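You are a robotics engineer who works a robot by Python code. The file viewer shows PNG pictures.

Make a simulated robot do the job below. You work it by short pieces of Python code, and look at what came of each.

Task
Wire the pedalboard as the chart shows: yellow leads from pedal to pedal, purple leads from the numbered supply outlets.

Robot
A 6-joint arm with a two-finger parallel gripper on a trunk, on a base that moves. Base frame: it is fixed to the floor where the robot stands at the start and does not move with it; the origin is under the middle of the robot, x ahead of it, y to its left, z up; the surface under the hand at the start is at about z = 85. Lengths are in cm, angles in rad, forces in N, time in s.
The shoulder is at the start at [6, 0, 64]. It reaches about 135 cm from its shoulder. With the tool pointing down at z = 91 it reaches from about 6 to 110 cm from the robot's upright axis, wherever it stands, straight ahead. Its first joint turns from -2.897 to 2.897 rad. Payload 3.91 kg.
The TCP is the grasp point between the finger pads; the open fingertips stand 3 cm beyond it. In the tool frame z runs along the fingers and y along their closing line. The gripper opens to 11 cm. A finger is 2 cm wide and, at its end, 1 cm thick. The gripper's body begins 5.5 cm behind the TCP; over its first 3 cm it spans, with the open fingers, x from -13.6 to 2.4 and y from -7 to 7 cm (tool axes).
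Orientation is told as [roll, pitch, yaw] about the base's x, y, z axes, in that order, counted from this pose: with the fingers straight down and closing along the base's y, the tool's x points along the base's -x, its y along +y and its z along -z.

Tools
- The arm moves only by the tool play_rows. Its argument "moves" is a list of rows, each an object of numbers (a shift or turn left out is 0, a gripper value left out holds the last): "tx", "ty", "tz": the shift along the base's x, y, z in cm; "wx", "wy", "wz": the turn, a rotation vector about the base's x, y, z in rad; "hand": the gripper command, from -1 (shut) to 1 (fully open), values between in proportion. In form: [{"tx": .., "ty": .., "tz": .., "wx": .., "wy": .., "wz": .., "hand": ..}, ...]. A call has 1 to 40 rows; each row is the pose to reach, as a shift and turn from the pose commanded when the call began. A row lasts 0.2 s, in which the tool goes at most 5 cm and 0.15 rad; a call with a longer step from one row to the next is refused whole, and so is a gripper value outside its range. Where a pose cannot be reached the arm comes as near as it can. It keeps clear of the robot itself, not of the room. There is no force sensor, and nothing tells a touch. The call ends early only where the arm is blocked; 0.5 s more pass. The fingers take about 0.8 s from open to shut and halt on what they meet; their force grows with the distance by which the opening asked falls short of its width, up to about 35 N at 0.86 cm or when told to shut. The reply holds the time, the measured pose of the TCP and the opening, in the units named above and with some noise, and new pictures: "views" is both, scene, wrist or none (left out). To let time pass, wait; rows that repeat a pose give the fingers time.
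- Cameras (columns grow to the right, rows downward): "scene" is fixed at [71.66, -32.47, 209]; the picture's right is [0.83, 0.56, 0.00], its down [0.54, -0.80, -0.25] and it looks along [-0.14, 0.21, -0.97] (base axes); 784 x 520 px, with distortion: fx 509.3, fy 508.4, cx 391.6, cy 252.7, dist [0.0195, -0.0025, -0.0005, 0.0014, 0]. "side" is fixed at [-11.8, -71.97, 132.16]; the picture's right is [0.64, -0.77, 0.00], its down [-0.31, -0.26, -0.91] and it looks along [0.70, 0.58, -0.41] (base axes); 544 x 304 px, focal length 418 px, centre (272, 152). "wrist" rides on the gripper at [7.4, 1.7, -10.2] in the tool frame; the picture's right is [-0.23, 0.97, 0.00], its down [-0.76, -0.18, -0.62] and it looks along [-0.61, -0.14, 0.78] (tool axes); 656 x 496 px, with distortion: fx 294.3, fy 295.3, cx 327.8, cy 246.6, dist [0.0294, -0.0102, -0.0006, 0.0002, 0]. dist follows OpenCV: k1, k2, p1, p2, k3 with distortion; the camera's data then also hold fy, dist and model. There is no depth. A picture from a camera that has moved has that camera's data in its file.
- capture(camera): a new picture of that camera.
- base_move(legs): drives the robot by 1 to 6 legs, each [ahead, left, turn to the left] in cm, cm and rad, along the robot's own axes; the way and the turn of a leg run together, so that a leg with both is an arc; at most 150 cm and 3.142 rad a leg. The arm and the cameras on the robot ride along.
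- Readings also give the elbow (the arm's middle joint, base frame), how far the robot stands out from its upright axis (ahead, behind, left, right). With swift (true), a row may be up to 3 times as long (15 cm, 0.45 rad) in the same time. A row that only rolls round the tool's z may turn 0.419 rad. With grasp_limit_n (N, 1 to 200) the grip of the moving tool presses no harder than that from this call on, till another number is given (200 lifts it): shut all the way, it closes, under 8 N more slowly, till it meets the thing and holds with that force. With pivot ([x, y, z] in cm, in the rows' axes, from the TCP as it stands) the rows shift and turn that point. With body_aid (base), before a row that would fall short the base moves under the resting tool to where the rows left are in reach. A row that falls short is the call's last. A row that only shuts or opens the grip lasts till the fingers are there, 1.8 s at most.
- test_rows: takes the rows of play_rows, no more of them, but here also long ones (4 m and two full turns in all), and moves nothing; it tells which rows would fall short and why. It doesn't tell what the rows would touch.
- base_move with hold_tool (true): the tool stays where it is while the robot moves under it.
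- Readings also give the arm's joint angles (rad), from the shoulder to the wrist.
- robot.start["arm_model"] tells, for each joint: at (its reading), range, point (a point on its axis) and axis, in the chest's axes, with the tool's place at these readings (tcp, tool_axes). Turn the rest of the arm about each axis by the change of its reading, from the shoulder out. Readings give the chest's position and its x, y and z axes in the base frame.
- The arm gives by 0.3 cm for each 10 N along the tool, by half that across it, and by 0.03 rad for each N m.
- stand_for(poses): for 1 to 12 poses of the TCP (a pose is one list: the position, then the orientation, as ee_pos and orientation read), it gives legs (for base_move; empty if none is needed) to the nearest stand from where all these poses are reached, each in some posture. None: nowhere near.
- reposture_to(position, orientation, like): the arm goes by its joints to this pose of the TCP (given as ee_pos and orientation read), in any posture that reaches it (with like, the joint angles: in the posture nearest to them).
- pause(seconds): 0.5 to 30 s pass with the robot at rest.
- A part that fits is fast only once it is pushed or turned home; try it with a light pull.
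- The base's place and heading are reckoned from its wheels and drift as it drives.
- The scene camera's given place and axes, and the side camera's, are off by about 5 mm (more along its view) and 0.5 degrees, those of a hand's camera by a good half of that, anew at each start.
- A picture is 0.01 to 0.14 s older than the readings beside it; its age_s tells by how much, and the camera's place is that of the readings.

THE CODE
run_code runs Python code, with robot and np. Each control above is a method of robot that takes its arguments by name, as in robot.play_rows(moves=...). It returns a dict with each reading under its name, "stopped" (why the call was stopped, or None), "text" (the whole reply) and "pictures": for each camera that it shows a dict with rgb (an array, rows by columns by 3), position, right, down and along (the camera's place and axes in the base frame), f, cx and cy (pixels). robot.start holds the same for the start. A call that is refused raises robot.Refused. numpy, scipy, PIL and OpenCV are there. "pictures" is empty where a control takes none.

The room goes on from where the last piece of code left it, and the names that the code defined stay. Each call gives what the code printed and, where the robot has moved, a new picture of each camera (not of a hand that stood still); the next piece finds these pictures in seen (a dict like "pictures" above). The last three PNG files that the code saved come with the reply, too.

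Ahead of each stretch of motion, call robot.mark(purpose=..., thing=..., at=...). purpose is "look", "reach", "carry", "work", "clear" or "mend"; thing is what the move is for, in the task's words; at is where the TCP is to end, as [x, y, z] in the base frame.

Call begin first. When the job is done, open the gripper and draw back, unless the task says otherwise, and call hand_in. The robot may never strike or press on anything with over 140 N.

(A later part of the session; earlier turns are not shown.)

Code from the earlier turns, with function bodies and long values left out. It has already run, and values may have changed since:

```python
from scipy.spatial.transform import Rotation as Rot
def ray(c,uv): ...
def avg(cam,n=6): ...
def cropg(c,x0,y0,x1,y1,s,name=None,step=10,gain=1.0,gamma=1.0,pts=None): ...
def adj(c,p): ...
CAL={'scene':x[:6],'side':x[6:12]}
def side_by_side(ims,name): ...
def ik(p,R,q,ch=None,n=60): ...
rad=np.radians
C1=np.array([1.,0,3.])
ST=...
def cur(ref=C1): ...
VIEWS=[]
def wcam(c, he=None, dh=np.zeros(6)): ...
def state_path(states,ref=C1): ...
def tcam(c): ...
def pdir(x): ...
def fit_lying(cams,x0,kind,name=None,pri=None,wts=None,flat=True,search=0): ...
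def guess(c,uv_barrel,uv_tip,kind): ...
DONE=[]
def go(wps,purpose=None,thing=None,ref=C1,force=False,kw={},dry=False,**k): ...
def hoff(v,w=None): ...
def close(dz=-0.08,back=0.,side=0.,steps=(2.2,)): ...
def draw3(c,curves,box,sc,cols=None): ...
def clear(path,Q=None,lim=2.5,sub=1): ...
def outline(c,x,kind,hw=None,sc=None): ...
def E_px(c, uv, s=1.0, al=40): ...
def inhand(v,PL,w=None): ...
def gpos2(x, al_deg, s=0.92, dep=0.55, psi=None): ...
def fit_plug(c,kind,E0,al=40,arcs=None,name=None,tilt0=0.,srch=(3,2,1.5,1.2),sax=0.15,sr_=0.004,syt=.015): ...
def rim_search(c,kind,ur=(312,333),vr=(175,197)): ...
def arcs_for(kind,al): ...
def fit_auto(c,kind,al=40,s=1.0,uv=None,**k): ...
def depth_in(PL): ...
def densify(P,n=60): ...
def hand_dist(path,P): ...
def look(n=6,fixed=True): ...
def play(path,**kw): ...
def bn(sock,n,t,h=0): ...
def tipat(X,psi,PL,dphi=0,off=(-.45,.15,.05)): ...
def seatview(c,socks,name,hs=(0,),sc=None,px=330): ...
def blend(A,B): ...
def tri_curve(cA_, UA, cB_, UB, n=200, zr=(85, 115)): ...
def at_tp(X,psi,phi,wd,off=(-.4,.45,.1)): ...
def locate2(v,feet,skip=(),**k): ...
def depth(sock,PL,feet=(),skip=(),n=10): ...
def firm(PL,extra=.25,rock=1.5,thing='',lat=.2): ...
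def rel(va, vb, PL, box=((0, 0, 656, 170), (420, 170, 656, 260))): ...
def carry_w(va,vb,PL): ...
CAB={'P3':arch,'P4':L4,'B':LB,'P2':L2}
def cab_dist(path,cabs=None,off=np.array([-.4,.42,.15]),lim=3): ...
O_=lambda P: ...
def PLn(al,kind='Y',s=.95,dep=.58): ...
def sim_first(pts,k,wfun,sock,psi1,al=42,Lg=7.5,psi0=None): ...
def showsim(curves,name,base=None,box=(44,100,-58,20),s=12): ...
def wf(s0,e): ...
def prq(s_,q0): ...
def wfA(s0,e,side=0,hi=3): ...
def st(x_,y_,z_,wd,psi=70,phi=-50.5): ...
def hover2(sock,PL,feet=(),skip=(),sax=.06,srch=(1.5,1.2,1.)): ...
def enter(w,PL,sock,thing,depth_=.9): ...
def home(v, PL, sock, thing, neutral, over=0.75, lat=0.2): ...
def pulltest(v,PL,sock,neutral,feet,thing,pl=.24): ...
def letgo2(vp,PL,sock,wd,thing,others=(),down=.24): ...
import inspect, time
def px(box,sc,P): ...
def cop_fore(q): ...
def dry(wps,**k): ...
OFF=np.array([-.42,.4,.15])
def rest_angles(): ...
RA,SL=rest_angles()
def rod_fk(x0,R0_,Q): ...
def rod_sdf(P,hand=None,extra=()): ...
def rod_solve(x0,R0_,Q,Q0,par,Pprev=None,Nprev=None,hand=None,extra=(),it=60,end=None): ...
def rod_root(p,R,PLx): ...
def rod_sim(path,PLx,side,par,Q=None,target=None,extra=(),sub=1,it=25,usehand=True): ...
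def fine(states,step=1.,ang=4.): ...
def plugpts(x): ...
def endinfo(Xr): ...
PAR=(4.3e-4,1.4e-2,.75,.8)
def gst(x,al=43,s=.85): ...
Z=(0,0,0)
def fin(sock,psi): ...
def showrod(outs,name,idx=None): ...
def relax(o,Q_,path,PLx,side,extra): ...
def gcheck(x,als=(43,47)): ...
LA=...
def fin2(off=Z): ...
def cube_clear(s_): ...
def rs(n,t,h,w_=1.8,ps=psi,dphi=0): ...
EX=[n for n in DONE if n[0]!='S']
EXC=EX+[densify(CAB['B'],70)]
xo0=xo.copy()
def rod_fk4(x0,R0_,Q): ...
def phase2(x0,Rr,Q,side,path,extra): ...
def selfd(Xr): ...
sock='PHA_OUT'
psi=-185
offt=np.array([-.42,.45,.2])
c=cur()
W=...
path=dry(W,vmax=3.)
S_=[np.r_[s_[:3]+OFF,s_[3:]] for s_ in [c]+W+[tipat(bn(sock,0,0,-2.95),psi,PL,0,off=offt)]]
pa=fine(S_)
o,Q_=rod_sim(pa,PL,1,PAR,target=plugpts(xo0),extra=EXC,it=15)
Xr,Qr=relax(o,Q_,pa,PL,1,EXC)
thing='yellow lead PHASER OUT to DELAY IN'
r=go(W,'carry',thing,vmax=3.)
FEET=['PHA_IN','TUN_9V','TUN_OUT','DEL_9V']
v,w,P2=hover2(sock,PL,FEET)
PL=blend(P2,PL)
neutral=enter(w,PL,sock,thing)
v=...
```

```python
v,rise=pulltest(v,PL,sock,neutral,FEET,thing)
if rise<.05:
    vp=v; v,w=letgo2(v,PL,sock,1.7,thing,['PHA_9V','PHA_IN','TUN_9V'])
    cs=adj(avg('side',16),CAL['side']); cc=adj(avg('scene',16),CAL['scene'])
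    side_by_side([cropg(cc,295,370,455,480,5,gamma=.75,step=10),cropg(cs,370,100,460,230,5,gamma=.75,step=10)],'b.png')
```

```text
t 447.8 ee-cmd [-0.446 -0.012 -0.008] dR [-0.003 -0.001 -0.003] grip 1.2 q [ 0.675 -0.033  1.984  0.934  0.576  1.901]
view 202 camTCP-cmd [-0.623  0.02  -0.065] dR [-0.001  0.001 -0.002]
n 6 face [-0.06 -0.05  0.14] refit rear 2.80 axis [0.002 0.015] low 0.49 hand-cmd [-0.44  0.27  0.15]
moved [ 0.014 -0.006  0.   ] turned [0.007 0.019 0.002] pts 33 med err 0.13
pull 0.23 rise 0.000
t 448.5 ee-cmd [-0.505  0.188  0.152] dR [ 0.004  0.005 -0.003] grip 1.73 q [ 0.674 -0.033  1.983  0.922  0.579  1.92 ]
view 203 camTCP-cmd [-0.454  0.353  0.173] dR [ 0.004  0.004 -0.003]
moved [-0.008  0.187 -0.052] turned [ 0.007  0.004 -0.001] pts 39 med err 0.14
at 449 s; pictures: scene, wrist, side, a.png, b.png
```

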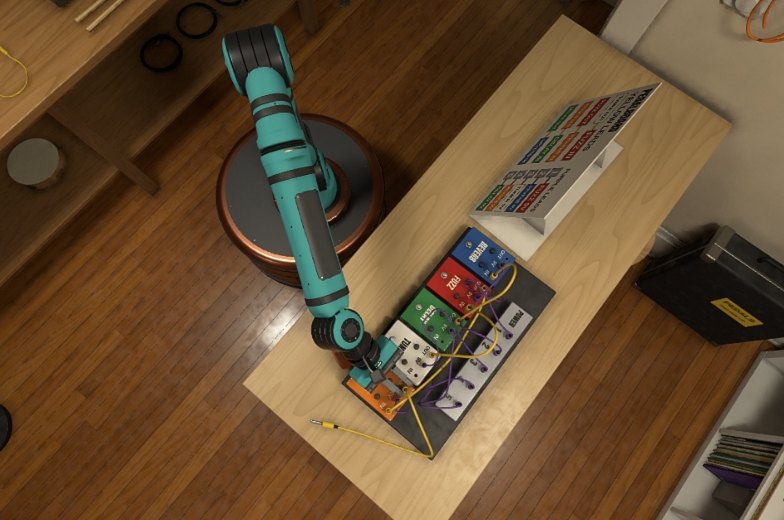

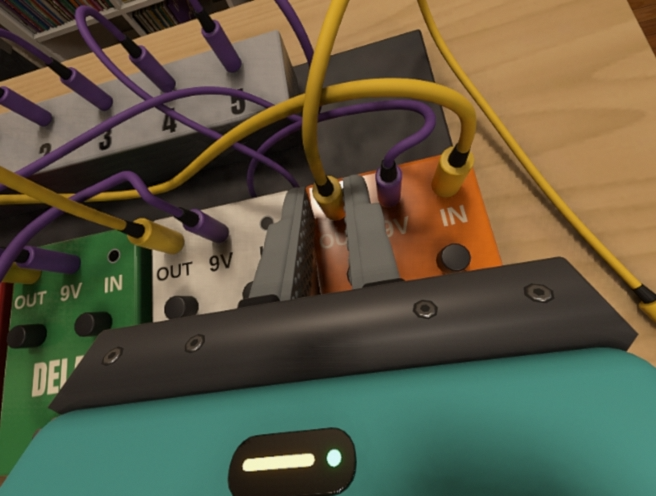

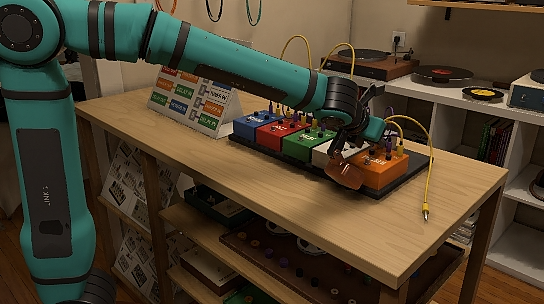

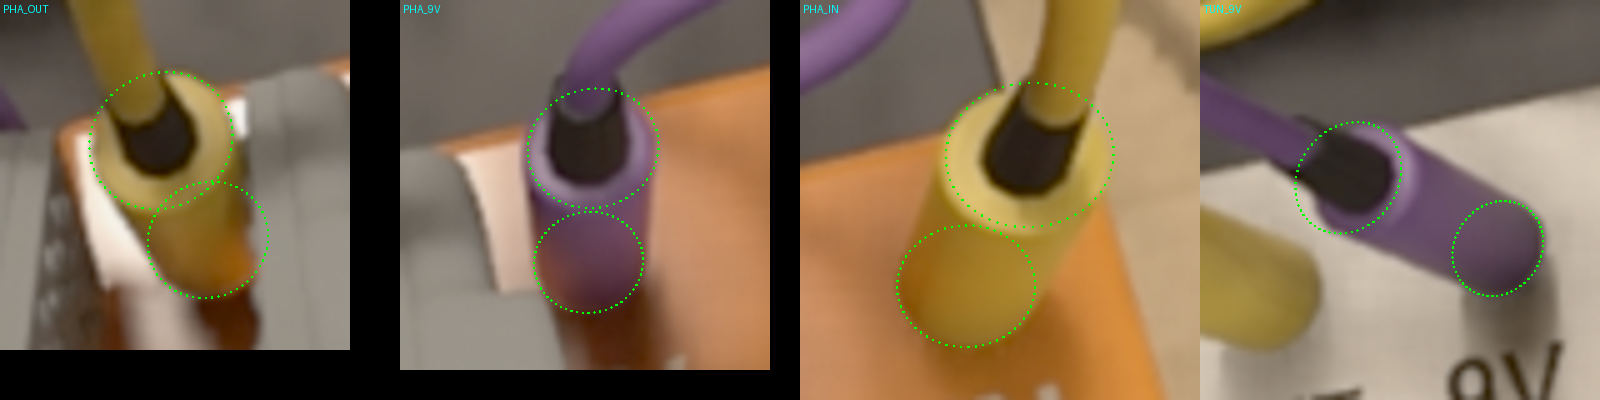

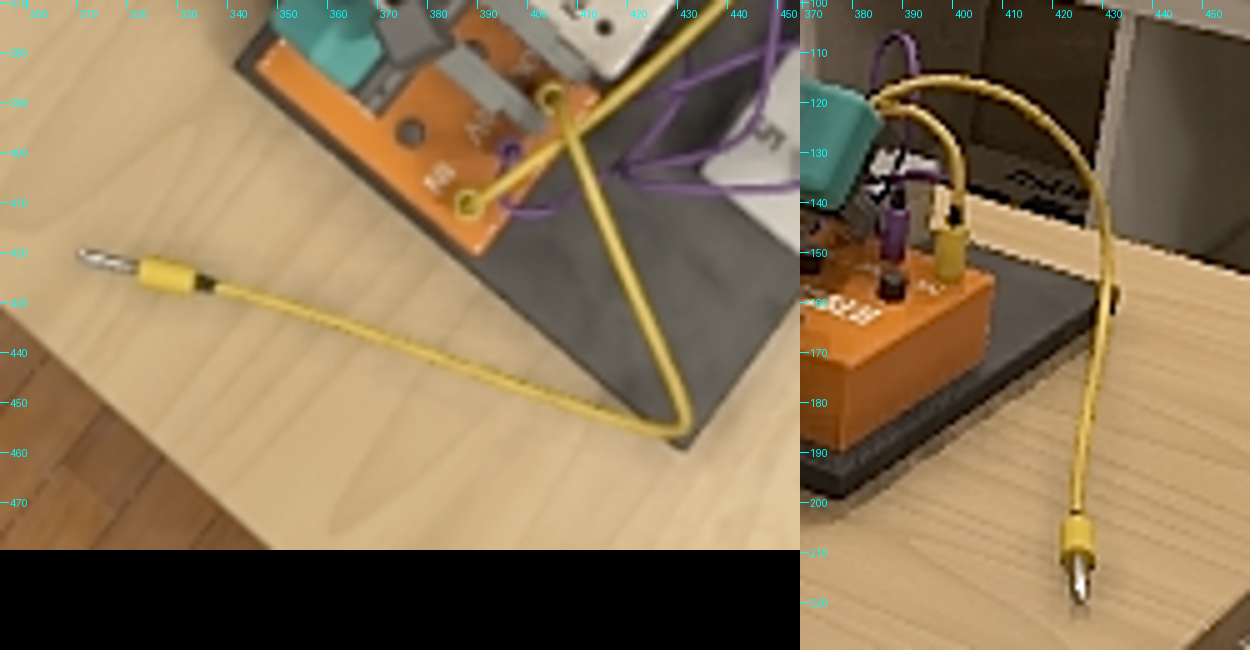

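```python
DONE.append('PHA_OUT')
xg=guess(cc,(328,424.5),(310,420.5),'Y'); xg[4]=-5; print(xg)
xC=fit_lying([cc,cs],xg,'Y','a.png',flat=False); print('tip',xC[:3]+pdir(xC)*4.3)
LC=tri_curve(cc,px((295,370),5,[(215,287),(300,310),(400,345),(500,380),(600,415),(660,432),(685,425),(680,395),(640,300),(600,200),(570,130),(553,97)]),cs,px((370-160,100),5,[(1077,510),(1082,450),(1095,380),(1106,300),(1103,220),(1080,160),(1030,105),(960,80),(900,88),(870,110),(850,150),(848,170)]))
print(LC[::3].round(1)); CAB['C']=LC
gcheck(xC,(42,45,48))
for al in (42,45,48):
    s_=gst(xC,al); s_[5]=3; print(al,cube_clear(s_),cab_dist(state_path([s_]),off=0))
```

```text
[  65.389  -48.85    85.88  -157.286   -5.   ]
plug [  65.381  -48.889   85.871 -156.507   -3.829]
tip [ 61.446 -50.6    85.584]
[[ 67.8 -47.9  86.2]
 [ 71.  -46.8  85.2]
 [ 74.1 -45.7  86.2]
 [ 77.5 -44.8  86.5]
 [ 80.8 -43.7  86.7]
 [ 84.  -42.7  87.6]
 [ 87.3 -41.6  87.4]
 [ 87.8 -40.7  90.6]
 [ 87.  -39.6  93.8]
 [ 85.1 -38.2  96.4]
 [ 82.5 -36.8  98.3]
 [ 79.7 -35.   99.2]
 [ 76.8 -33.2  98.7]
 [ 75.4 -32.3  95.8]]
  al 42 [  65.9  -48.7   85.4 -156.5  -44.2    3. ] q [ 0.6   0.41  1.49 -0.64  1.68  2.2 ] cf 5.4 {'body-pedals': -0.3, 'body-knobs': 0.4, 'body-plugs': 1.1, 'finger-table': 0.1}
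  al 45 [  65.9  -48.7   85.4 -156.5  -41.2    3. ] q [ 0.61  0.4   1.5  -0.6   1.65  2.19] cf 5.5 {'body-pedals': -0.1, 'body-knobs': 0.5, 'body-plugs': 1.6, 'finger-table': 0.1}
  al 48 [  65.9  -48.7   85.4 -156.5  -38.2    3. ] q [ 0.63  0.39  1.5  -0.56  1.62  2.18] cf 5.6 {'body-pedals': 0.3, 'body-knobs': 0.9, 'finger-table': 0.1}
42 {} {'B-body': (2.1, 0), 'C-cam': (1.2, 0), 'C-fing': (0.9, 0)}
45 {} {'B-body': (2.2, 0), 'C-cam': (2.0, 0), 'C-fing': (1.0, 0)}
48 {} {'B-body': (2.6, 0), 'C-cam': (2.8, 0), 'C-fing': (1.1, 0)}
at 449 s; pictures: a.png
```

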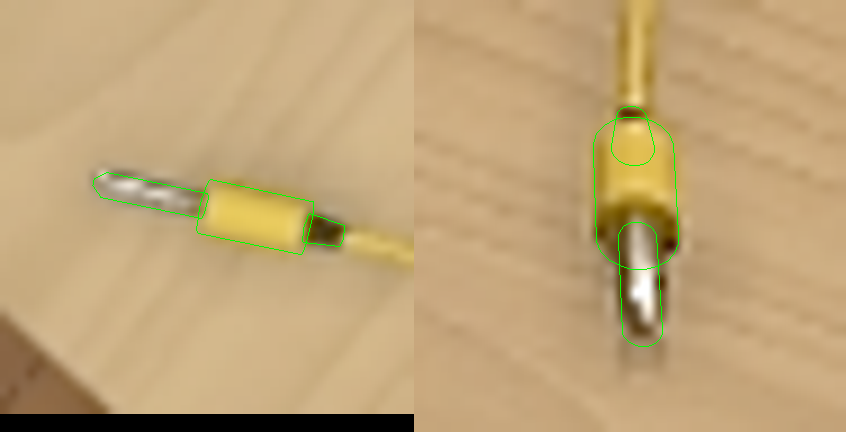

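```python
tg=gpos2(xC,45,s=.82,dep=.58)
for ps,ph in ((-162,-42),(-165,-42),(-167,-42),(-165,-40)):
    s_=np.r_[tg,ps,ph,2.9]; path=state_path([s_]); q,e=ik(path[0][0]-OFF,path[0][1],[.6,.45,1.43,-.6,1.7,2.2],n=300)
    print(ps,ph,q.round(2),'cf %.2f'%cop_fore(q),{k_:v_[0] for k_,v_ in clear(path,[q],lim=2.).items()},cab_dist(path,off=0))
c=cur(); zt=ST['R'][:,2]; yt=ST['R'][:,1]
W=[np.r_[c[:3]-zt*.6+yt*.15,c[3:]],np.r_[c[:3]-zt*3.6+yt*.18,c[3:]],
   np.r_[65.5,-35,99,-182,28,2.2],
   np.r_[62.5,-44,98.5,-174,-8,2.9],
   np.r_[64.2,-49.3,93,-167,-31,2.9],
   np.r_[tg-OFF+[-.6,-.2,2.8],-165,-40,2.9]]
path=dry(W,wmax=.14,amax=1.3)
print(np.array([s for p,R,s in path]).round(1))
x0,Rr=rod_root(*pa[-1][:2],PL); Q0=Rot.from_rotvec(np.outer(RA,[0,0,1.])).as_matrix()
Qc,Pc,_=rod_solve(x0,Rr,Qr,Q0,PAR,end=plugpts(xC),extra=EXC,it=150); print(Pc[::3].round(1))
g2=np.r_[gpos2(xC,45,s=.85),-156.5,-42,0]; sock='DEL_IN'; PLt=PLn(44,s=.85)
def fin3(PLx,off): return [tipat(bn(sock,-9.5,2.,4.3),-184,PLx,-10,off=off),tipat(bn(sock,-4.2,-.2,2.0),-184,PLx,-1,off=off),tipat(bn(sock,-2.3,-.2,.8),-184,PLx,0,off=off),tipat(bn(sock,0,0,.55),-184,PLx,0,off=off),tipat(bn(sock,0,0,-2.95),-184,PLx,0,off=off)]
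S_=[g2,np.r_[g2[:3]+[-.5,-.2,3.],-165,-36,0],np.r_[62,-46,96,-172,0,0],np.r_[62.5,-34,100,-182,24,0]]+fin3(PLt,Z); pb=fine(S_)
o2,Q2=phase2(x0,Rr,Qc,1,pb,EX+[densify(LA,60)])
for i in range(0,len(o2),3):
    Xd=densify(o2[i][:-5],100); print(i,pb[i][2][:5].round(0),'self %.1f'%selfd(o2[i]),'hand %.1f'%hand_dist([pb[i]],Xd)[0][:3].min(),'B %.1f'%np.linalg.norm(Xd[30:,None]-densify(CAB['B'],80)[None],axis=2).min(),'A %.1f'%np.linalg.norm(Xd[:,None]-densify(LA,80)[None],axis=2).min(),'top %.0f'%Xd[:,2].max())
ii=np.linspace(0,len(o2)-1,6).astype(int); side_by_side([draw3(cc,[o2[i] for i in ii],(290,300,500,480),4),draw3(cs,[o2[i] for i in ii],(290,30,500,230),4)],'a.png')
```

```text
-162 -42 [ 0.62  0.43  1.45 -0.58  1.72  2.25] cf 5.20 {'body-pedals': 0.1, 'body-knobs': 1.3, 'body-plugs': 0.8, 'finger-table': 0.1} {'B-body': (1.6, 0), 'C-cam': (1.8, 0), 'C-fing': (0.9, 0)}
-165 -42 [ 0.63  0.44  1.43 -0.56  1.74  2.29] cf 5.05 {'body-pedals': 0.3, 'body-knobs': 1.7, 'body-plugs': 0.5, 'finger-table': 0.1} {'B-body': (1.5, 0), 'C-cam': (2.1, 0), 'C-fing': (0.9, 0)}
-167 -42 [ 0.63  0.45  1.42 -0.55  1.76  2.31] cf 4.95 {'body-pedals': 0.5, 'body-knobs': 1.9, 'body-plugs': 0.5, 'finger-table': 0.1} {'B-body': (1.5, 0), 'C-cam': (2.5, 0), 'C-fing': (0.9, 0)}
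-165 -40 [ 0.63  0.44  1.44 -0.54  1.72  2.28] cf 5.14 {'body-pedals': 0.4, 'body-knobs': 1.7, 'body-plugs': 0.8, 'finger-table': 0.1} {'B-body': (1.5, 0), 'C-cam': (2.6, 0), 'C-fing': (1.0, 0)}
rows 16 ikerr 0.01 margin [2.097 1.37  0.584 1.938 0.25  0.68 ] qend [ 0.64   0.42   1.411 -0.542  1.757  2.254]
{'body-knobs': (2.5, 0), 'copper-pedals': (1.7, 0), 'finger-pedals': (0.9, 0), 'finger-knobs': (0.9, 0), 'finger-plugs': (-0.1, 0)}
cop-fore 5.0 {'B-body': (2.3, 15), 'C-fing': (1.4, 0)}
[[  75.5  -32.8   94.1 -185.    52.     1.7]
 [  73.5  -32.7   95.6 -185.    52.     1.7]
 [  70.3  -33.1   97.3 -184.5   47.2    1.8]
 [  67.9  -33.7   98.3 -183.6   39.6    2. ]
 [  66.2  -34.5   98.9 -182.6   32.     2.1]
 [  65.   -35.6   99.  -181.4   24.4    2.3]
 [  64.1  -37.2   99.  -180.    16.9    2.5]
 [  63.3  -39.2   98.9 -178.3    9.4    2.7]
 [  62.8  -41.3   98.7 -176.5    1.9    2.8]
 [  62.5  -43.4   98.6 -174.7   -5.5    2.9]
 [  62.6  -45.3   98.1 -172.6  -12.9    2.9]
 [  63.1  -47.5   96.5 -170.3  -20.2    2.9]
 [  63.8  -49.1   94.2 -168.   -27.5    2.9]
 [  64.7  -49.3   91.4 -166.1  -34.6    2.9]
 [  65.4  -49.3   89.1 -165.3  -38.3    2.9]
 [  65.7  -49.3   88.  -165.   -40.     2.9]]
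[[ 75.2 -32.9  97.1]
 [ 75.7 -36.9 101.6]
 [ 78.4 -42.1 102.8]
 [ 82.2 -46.6 101.2]
 [ 82.2 -47.1  95.7]
 [ 78.1 -46.2  91.4]
 [ 73.  -46.4  88. ]
 [ 67.4 -48.   86.1]
 [ 61.7 -50.5  85.6]]
0 [  66.  -49.   85. -156.  -42.] self 6.5 hand -0.1 B 7.6 A 9.7 top 100
3 [  65.  -49.   88. -165.  -36.] self 6.4 hand 1.3 B 7.4 A 9.7 top 101
6 [  64.  -48.   91. -168.  -26.] self 6.3 hand 3.5 B 7.0 A 9.7 top 103
9 [  63.  -47.   94. -170.  -12.] self 6.1 hand 5.2 B 6.8 A 9.7 top 105
12 [  62.  -46.   96. -172.   -1.] self 6.0 hand 5.5 B 6.9 A 9.7 top 108
15 [  62.  -44.   97. -174.    7.] self 6.0 hand 5.6 B 7.1 A 9.7 top 110
18 [  62.  -42.   98. -177.   13.] self 5.9 hand 5.7 B 7.4 A 9.7 top 112
21 [  62.  -38.   99. -180.   19.] self 5.8 hand 5.8 B 7.7 A 9.6 top 114
24 [  62.  -35.  100. -182.   23.] self 5.7 hand 5.9 B 7.9 A 9.2 top 115
27 [  63.  -32.  100. -182.   26.] self 5.6 hand 5.9 B 8.0 A 8.6 top 115
30 [  63.  -29.  100. -183.   28.] self 5.5 hand 5.9 B 8.1 A 7.7 top 115
33 [  65.  -26.  100. -183.   29.] self 5.2 hand 6.0 B 8.1 A 6.9 top 115
36 [  66.  -23.  101. -184.   31.] self 4.4 hand 6.0 B 8.0 A 6.6 top 114
39 [  67.  -21.  101. -184.   33.] self 3.4 hand 5.9 B 8.1 A 6.8 top 114
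42 [  69.  -19.  100. -184.   36.] self 1.2 hand 5.7 B 8.3 A 6.7 top 114
45 [  72.  -18.   99. -184.   42.] self 2.8 hand 5.2 B 9.0 A 5.3 top 114
48 [  75.  -18.   97. -184.   44.] self 3.4 hand 3.9 B 9.1 A 3.3 top 114
51 [  77.  -19.   97. -184.   44.] self 4.3 hand 2.6 B 9.0 A 1.4 top 114
54 [  77.  -19.   93. -184.   44.] self 2.6 hand 1.3 B 7.3 A 1.8 top 112
at 449 s; pictures: a.png
```

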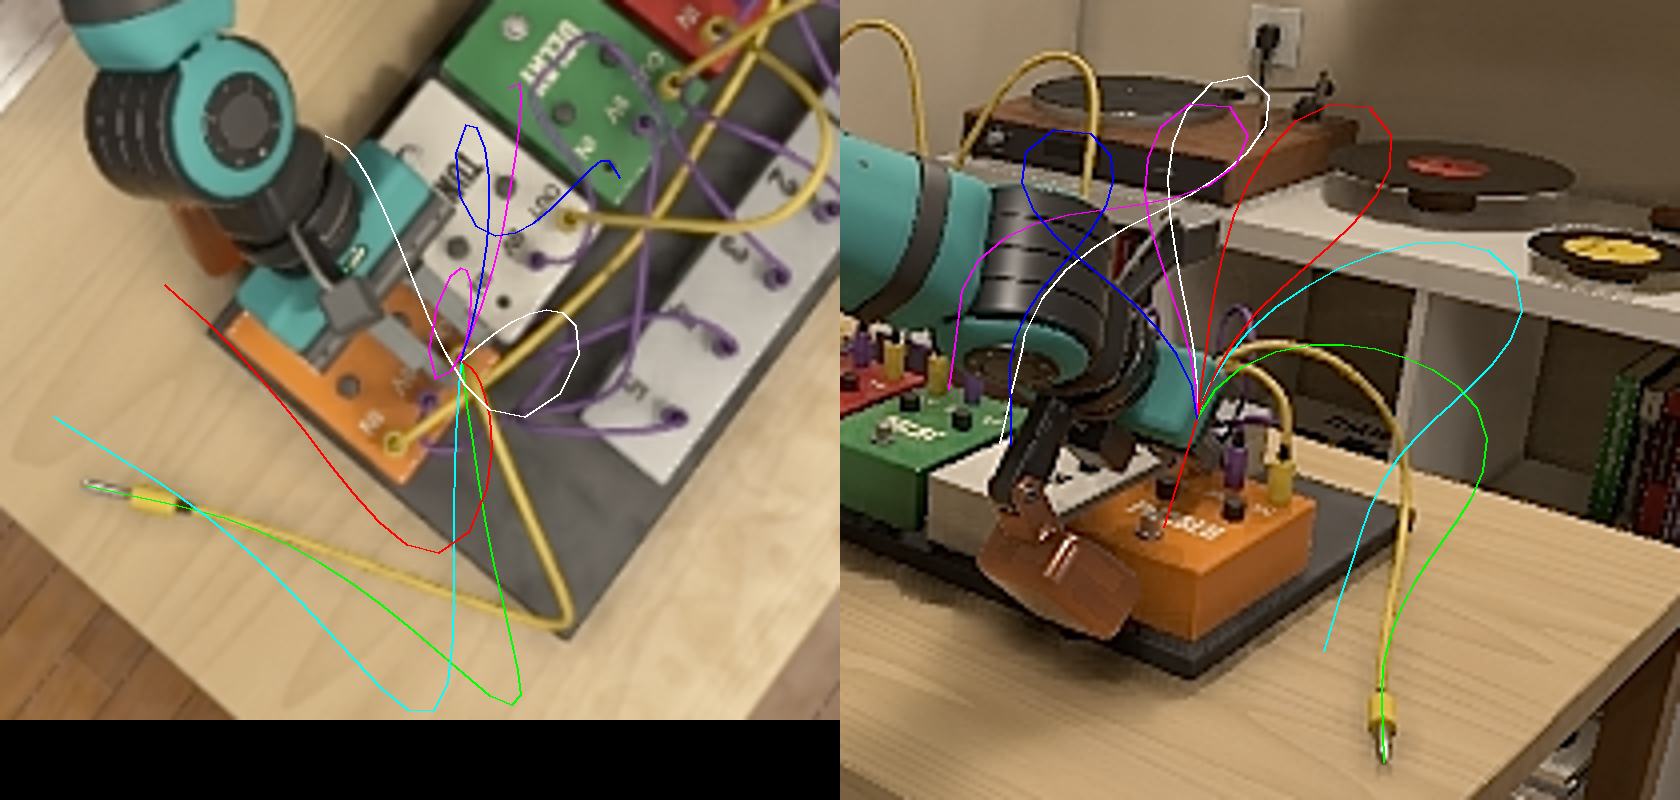

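```python
thing='second plug of the yellow lead from PHASER OUT'
W[-1][4]=-38.5
r=go(W,'reach',thing,wmax=.14,amax=1.3); print('short' in r['text'])
v=look(10); w=wcam(v['wrist']); print('hoff',hoff(v,w))
cs=adj(avg('side',16),CAL['side']); cc=adj(avg('scene',16),CAL['scene'])
x=fit_lying([w,cs],xC,'Y','a.png')
seatview(cs,['PHA_OUT','PHA_9V','PHA_IN','TUN_OUT'],'b.png')
side_by_side([cropg(cc,405,295,495,385,8,gamma=.75,step=10),cropg(cs,290,90,370,150,10,gamma=.75,step=10)],'c.png')
```

```text
rows 16 ikerr 0.01 margin [2.097 1.37  0.584 1.938 0.261 0.68 ] qend [ 0.645  0.414  1.414 -0.523  1.741  2.252]
{'body-knobs': (2.5, 0), 'copper-pedals': (1.7, 0), 'finger-pedals': (0.9, 0), 'finger-knobs': (0.9, 0), 'finger-plugs': (-0.1, 0)}
t 452.5 ee-cmd [-0.468  0.224  0.002] dR [-0.001  0.002 -0.003] grip 2.86 q [ 0.648  0.394  1.435 -0.524  1.737  2.255]
False
view 204 camTCP-cmd [-0.504  0.144  0.16 ] dR [ 0.002  0.005 -0.003]
hoff [-0.519  0.154  0.164]
plug [  65.275  -49.11    85.899 -159.662   -3.175]
at 452 s; pictures: scene, wrist, side, a.png, b.png, c.png
```

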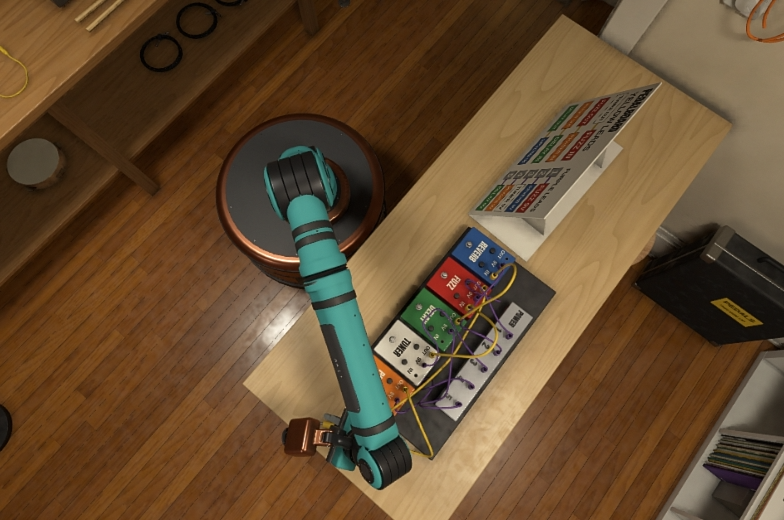

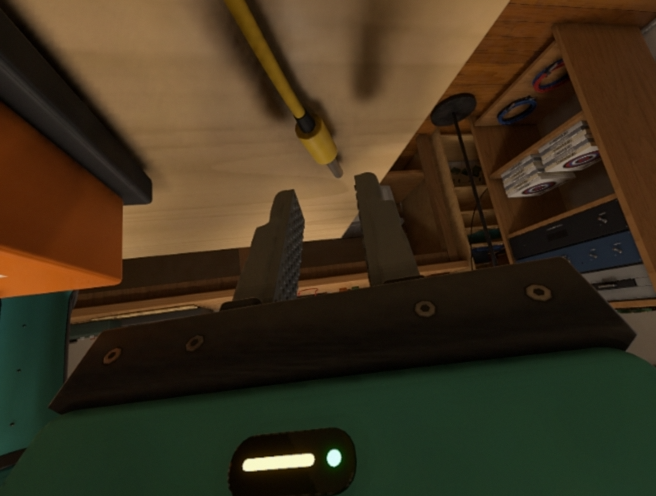

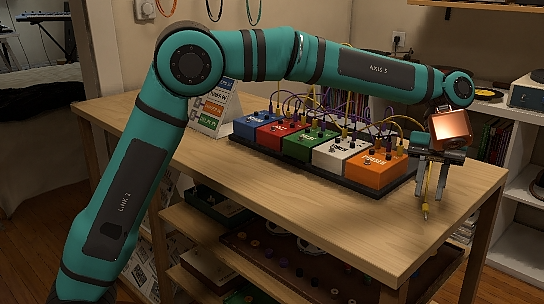

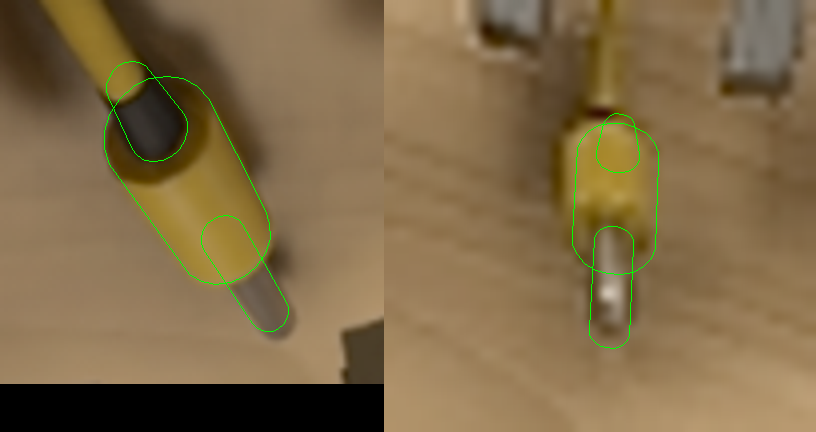

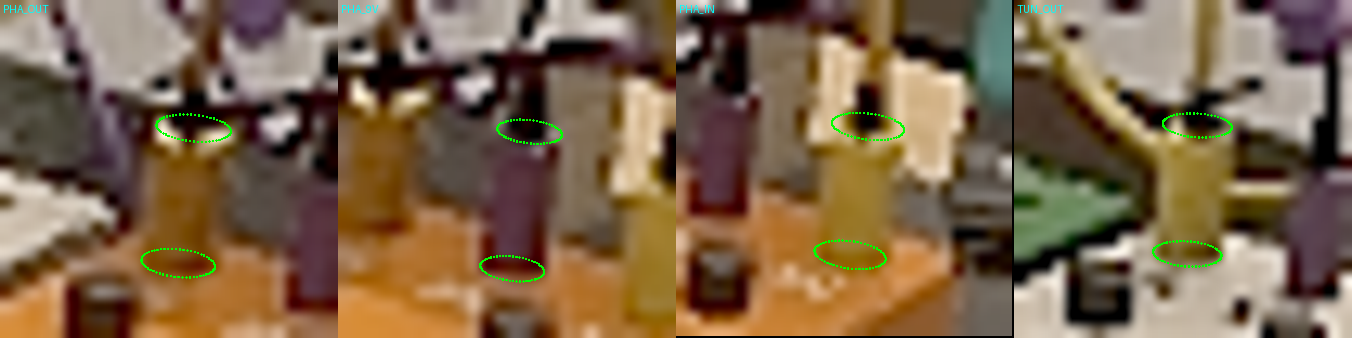

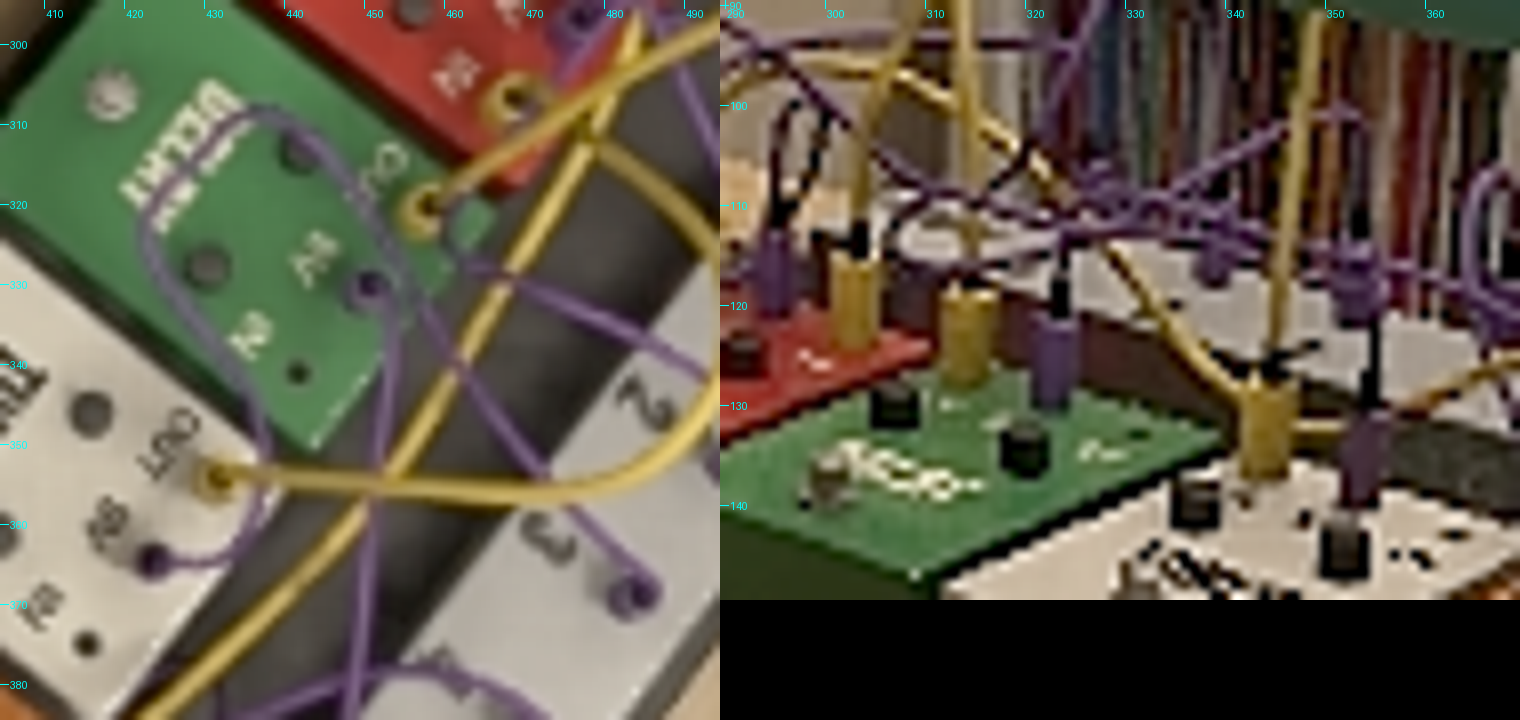

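```python
x=fit_lying([w],np.r_[x[:3],-157,-4],'Y','b.png'); x[2]=85.89
tg=gpos2(x,46,s=.82,dep=.56); print(tg)
c=cur(); e=c.copy(); e[:3]+=tg-(w['hand'][0]+w['hand'][1]@C1); e[4]=-40; e[3]=-165.5
r=go([e],'reach',thing,vmax=2.); print('short' in r['text'])
v=look(8); w=wcam(v['wrist']); p,R=w['hand']; print('corner',p+R@C1)
xe=x.copy(); xe[:3]+=p+R@C1-tg
side_by_side([outline(w,xe,'Y',hw=38,sc=6),cropg(v['wrist'],220,100,440,290,3,gamma=.6,step=20),cropg(v['side'],380,135,470,230,6,gamma=.7,step=0)],'a.png')
```

```text
plug [  65.394  -49.103   85.969 -159.557   -3.66 ]
[ 65.923 -48.906  85.365]
rows 3 ikerr 0.00 margin [2.22  1.62  1.133 2.33  0.269 0.714] qend [ 0.634  0.439  1.433 -0.532  1.729  2.288]
{'body-pedals': (0.8, 2), 'body-knobs': (2.3, 2), 'body-plugs': (0.8, 2), 'finger-table': (-0.0, 2)}
t 453.6 ee-cmd [-0.315  0.279  0.058] dR [ 0.004 -0.001 -0.003] grip 2.86 q [ 0.635  0.421  1.45  -0.527  1.728  2.29 ]
False
view 205 camTCP-cmd [-0.233  0.174  0.121] dR [ 0.005 -0.    -0.007]
corner [ 66.208 -48.865  85.32 ]
at 454 s; pictures: scene, wrist, side, b.png, a.png
```

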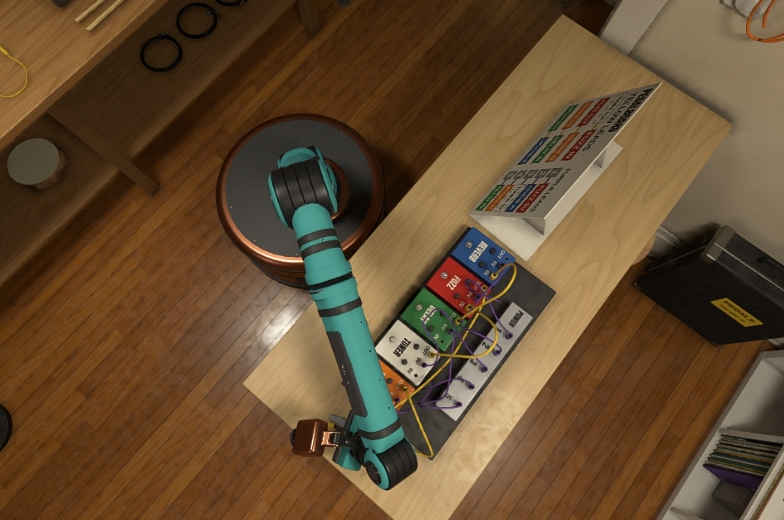

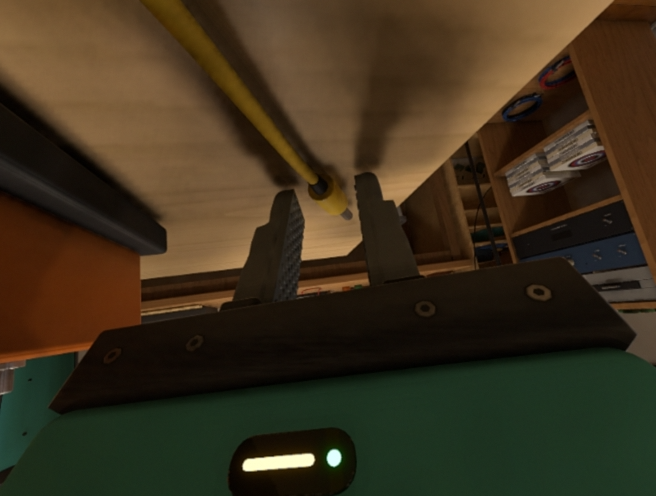

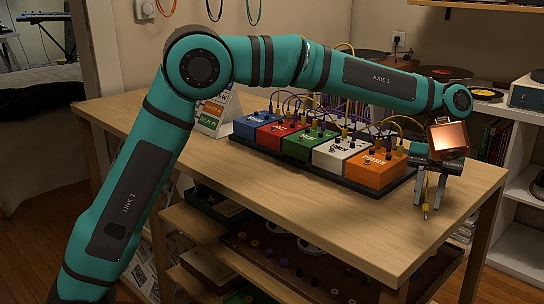

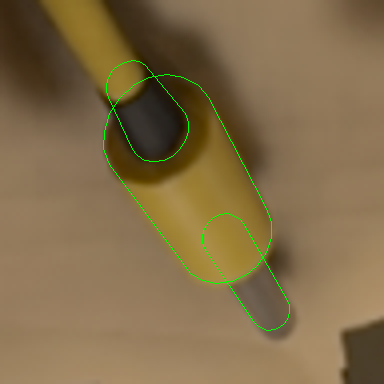

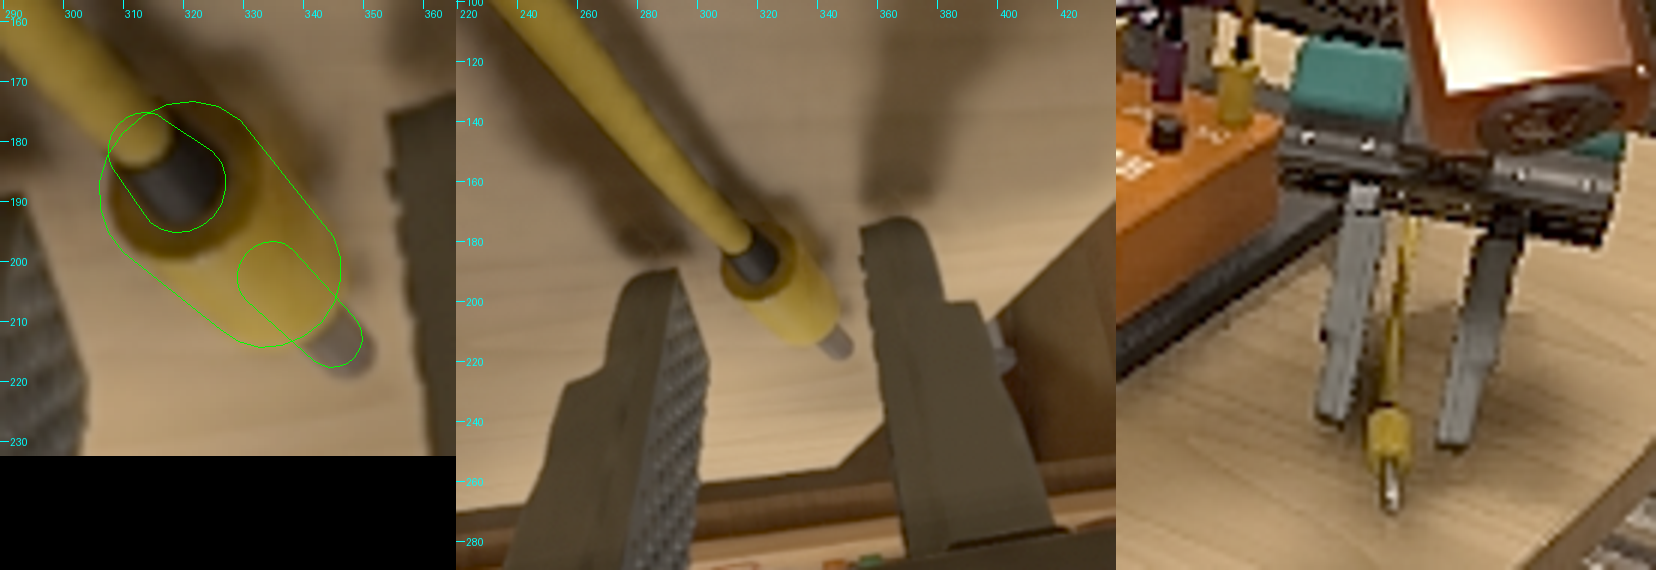

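```python
vv=look(16,False); ww=wcam(vv['wrist']); p,R=ww['hand']; print('corner',p+R@C1)
for x0_ in (np.r_[65.3,-49.1,85.89,-157,-4],np.r_[65.0,-49.2,85.89,-157,-4]):
    x3=fit_lying([ww],x0_,'Y','b.png'); print('s %.2f'%((p+R@C1-x3[:3])@pdir(x3)+1.35), 'lat',(x3[:3]-(p+R@C1))@R[:,1])
Pq=fit_plug(vv['wrist'],'Y',E_px(vv['wrist'],(320.5,186.5),.6,46),al=46,arcs=arcs_for('Y',46),srch=(2.5,1.5,1.2),sax=1.,syt=.2,name='a.png'); print(depth_in(Pq))
```

```text
view 206 camTCP-cmd [-0.233  0.174  0.121] dR [ 0.005 -0.    -0.007]
corner [ 66.208 -48.865  85.32 ]
plug [  65.913  -49.089   85.9   -159.83    -2.916]
s 1.03 lat 0.14269274782969996
plug [  65.913  -49.089   85.9   -159.83    -2.916]
s 1.03 lat 0.14269217701243853
E [ 1.002 -0.144  2.585] axial 0.31 tilt 3.9 ytilt 8.0 tip [-3.275  0.639  6.193] {'tip': (11, 0.05), 'front': (14, 0.54), 'rear': (53, 0.14), 'base': (27, 0.18)}
(np.float64(0.28974354411583575), np.float64(0.31585339888254604))
at 454 s; pictures: b.png, a.png
```

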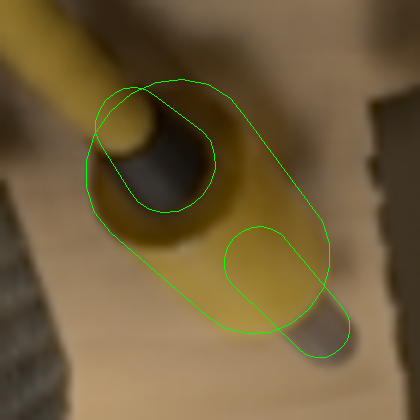

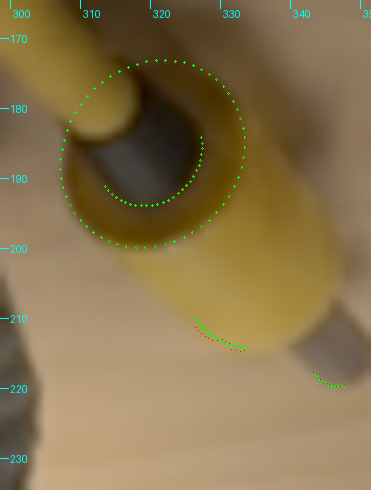

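```python
c=cur(); e=c.copy(); e[:3]+=np.array([np.cos(rad(-158)),np.sin(rad(-158)),0])*.38+[0,0,-.1]; e[5]=2.2
play(state_path([e]))
vv=look(14,False); ww=wcam(vv['wrist']); p,R=ww['hand']; print('corner',p+R@C1)
uv=rim_search(vv['wrist'],'Y',(314,327)); print(uv)
Pq=fit_plug(vv['wrist'],'Y',E_px(vv['wrist'],uv,.75,48),al=48,arcs=arcs_for('Y',48),srch=(2.5,1.5,1.2),sax=1.,syt=.2,name='a.png'); print(depth_in(Pq))
```

```text
t 454.4 ee-cmd [-0.283  0.152  0.128] dR [ 0.004  0.001 -0.003] grip 2.17 q [ 0.641  0.419  1.454 -0.529  1.724  2.286]
view 207 camTCP-cmd [-0.283  0.225  0.245] dR [ 0.007  0.001 -0.005]
corner [ 65.802 -48.952  85.346]
[322.  181.5]
E [1.366 0.046 2.221] axial -0.04 tilt -2.8 ytilt -4.8 tip [-2.632 -0.423  6.185] {'tip': (11, 0.29), 'front': (13, 0.18), 'rear': (21, 0.54), 'base': (16, 0.22)}
(np.float64(0.7933654012603685), np.float64(0.2961944936569452))
at 454 s; pictures: scene, wrist, side, a.png
```

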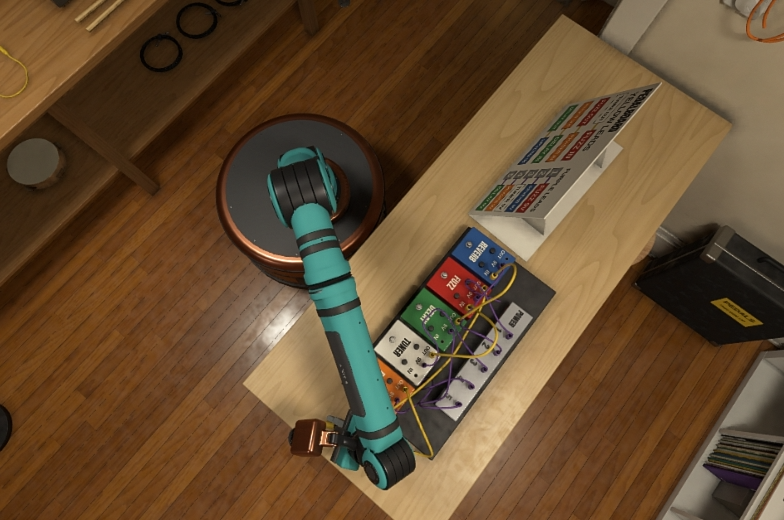

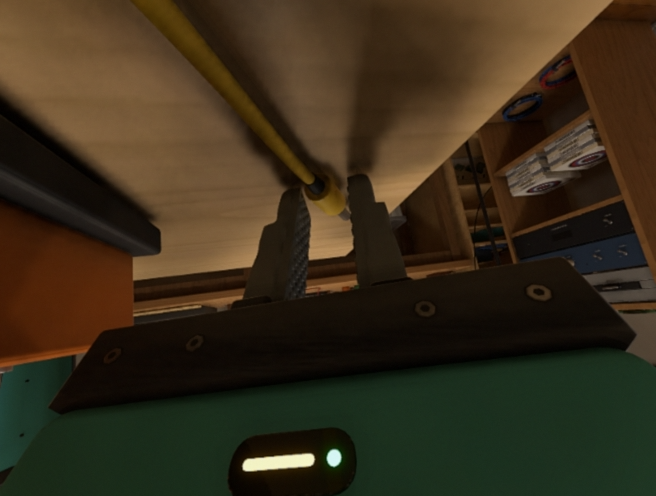

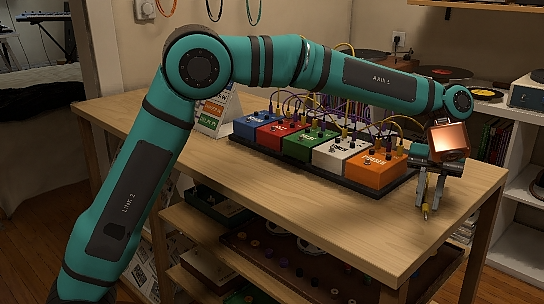

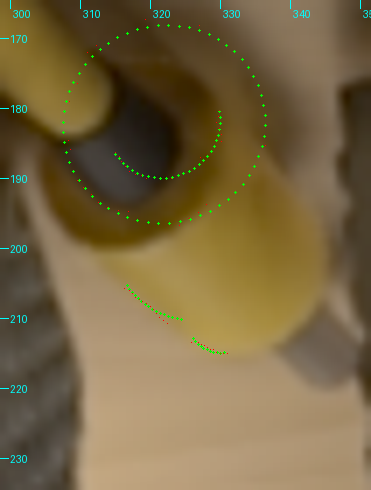

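```python
def fit_free(c_,uv,s,al,yt0):
    src_=inspect.getsource(fit_plug).replace('def fit_plug(','def fit_plug2(').replace('rad(tilt0),0.,','rad(tilt0),YT0,').replace('x[4]/syt','(x[4]-YT0)/syt').replace('(x[1]-.02)/.04','(x[1]-E0[1])/.3')
    globals()['YT0']=rad(yt0); exec(src_,globals())
    tc=tcam(c_); E0=E_px(c_,uv,s,al)
    rr=ray(tc,np.array(uv,float)); E0=tc['position']+rr*((E0-tc['position'])@tc['along'])/(rr@tc['along'])
    return fit_plug2(c_,'Y',E0,al=al,arcs=arcs_for('Y',al),srch=(2.,1.5,1.2),sax=1.,syt=.1,name='a.png')
for s0_ in (.55,.85):
    Pq=fit_free(vv['wrist'],(317.5,186.7),s0_,48,8); print(depth_in(Pq))
```

```text
E [ 1.108 -0.268  2.441] axial 0.10 tilt 2.1 ytilt 8.1 tip [-3.184  0.53   6.028] {'tip': (11, 0.03), 'front': (13, 0.29), 'rear': (52, 0.23), 'base': (27, 0.1)}
(np.float64(0.45436953141086533), np.float64(0.36008356268929503))
E [ 1.111 -0.267  2.434] axial 0.39 tilt 2.1 ytilt 8.1 tip [-3.181  0.53   6.02 ] {'tip': (11, 0.06), 'front': (15, 0.32), 'rear': (51, 0.25), 'base': (27, 0.11)}
(np.float64(0.4613514474787551), np.float64(0.3627104643750661))
at 454 s; pictures: a.png
```

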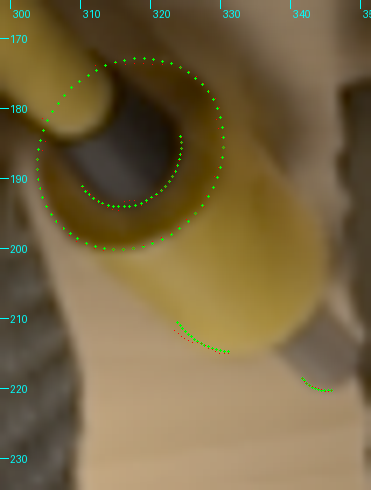

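```python
for i,uv_,al_,yt_,known in ((197,(322.3,187),52,1,.65),(174,(321.5,187.3),41,0,.83),(183,(318.5,185),51,10,.75),(165,(325.5,187.5),43,-8,.82)):
    Pq=fit_free(VIEWS[i]['wrist'],uv_,.75,al_,yt_); print(i,'known',known,'est',np.round(depth_in(Pq),2))
sc_=adj(avg('scene',12),CAL['scene']); print(fit_lying([VIEWS[203]['scene']],xC,'Y'))
Pq=fit_free(vv['wrist'],(317.5,186.7),.6,48,8)
```

```text
E [1.05  0.003 2.333] axial 0.30 tilt 1.3 ytilt -0.9 tip [-3.479 -0.088  5.71 ] {'tip': (11, 0.07), 'front': (16, 0.17), 'rear': (53, 0.21), 'base': (25, 0.11)}
197 known 0.65 est [0.45 0.51]
E [ 1.106 -0.015  2.226] axial 0.10 tilt 0.1 ytilt -1.7 tip [-2.603 -0.182  6.485] {'front': (13, 0.08), 'rear': (47, 0.2), 'base': (27, 0.09)}
174 known 0.83 est [0.65 0.43]
E [ 1.11  -0.214  2.526] axial 0.37 tilt 0.7 ytilt 11.3 tip [-3.24   0.893  5.956] {'tip': (11, 0.03), 'front': (15, 0.21), 'rear': (49, 0.38), 'base': (27, 0.11)}
183 known 0.75 est [0.38 0.3 ]
E [1.125 0.191 2.092] axial 0.00 tilt 1.9 ytilt -6.3 tip [-2.839 -0.431  6.069] {'front': (15, 0.09), 'rear': (45, 0.28), 'base': (27, 0.19)}
165 known 0.82 est [0.75 0.55]
plug [  65.35   -48.884   85.913 -157.485    2.334]
[  65.35   -48.884   85.913 -157.485    2.334]
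E [ 1.106 -0.268  2.444] axial 0.15 tilt 2.1 ytilt 8.1 tip [-3.187  0.532  6.029] {'tip': (11, 0.06), 'front': (13, 0.36), 'rear': (51, 0.27), 'base': (27, 0.11)}
at 454 s; pictures: a.png
```

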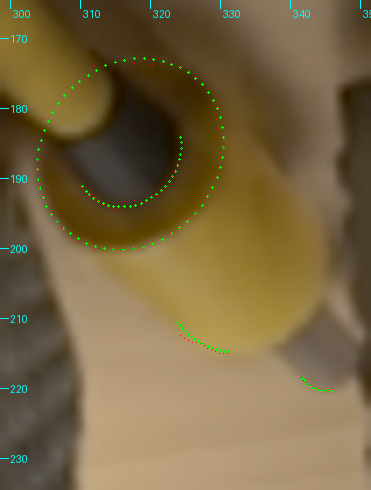

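```python
close(dz=-0.05,back=-0.03,side=-0.1,steps=(1.6,))
v=look(12); uv=rim_search(v['wrist'],'Y',(317,327)); print(uv)
PL=fit_auto(v['wrist'],'Y',al=48,s=.78,uv=uv,sax=.08)
w=wcam(v['wrist']); print({k:PL[k] for k in ('E','a','tip','tilt','al')})
side_by_side([cropg(v['wrist'],295,160,360,235,6,gamma=.55,step=10),PL['im'],outline(v['side'],inhand(v,PL,w),'Y')],'a.png')
```

```text
t 455.1 ee-cmd [-0.289  0.192  0.078] dR [-0.001 -0.005 -0.005] grip 1.24 q [ 0.639  0.417  1.459 -0.531  1.717  2.293]
view 208 camTCP-cmd [-0.321  0.077  0.134] dR [ 0.001 -0.002 -0.006]
[326.5 181.5]
E [1.338 0.201 2.376] axial 0.11 tilt 0.5 ytilt 0.5 tip [-2.891  0.248  6.123] {'tip': (6, 0.33), 'front': (8, 0.35), 'rear': (27, 0.27), 'base': (16, 0.55)}
start [326.5 181.5] corner ahead of rear face 0.67, axis above corner 0.24
{'E': array([1.338, 0.201, 2.376]), 'a': array([-0.748,  0.008,  0.663]), 'tip': array([-2.891,  0.248,  6.123]), 'tilt': np.float64(0.4574583186773378), 'al': 48}
at 455 s; pictures: scene, wrist, side, a.png
```

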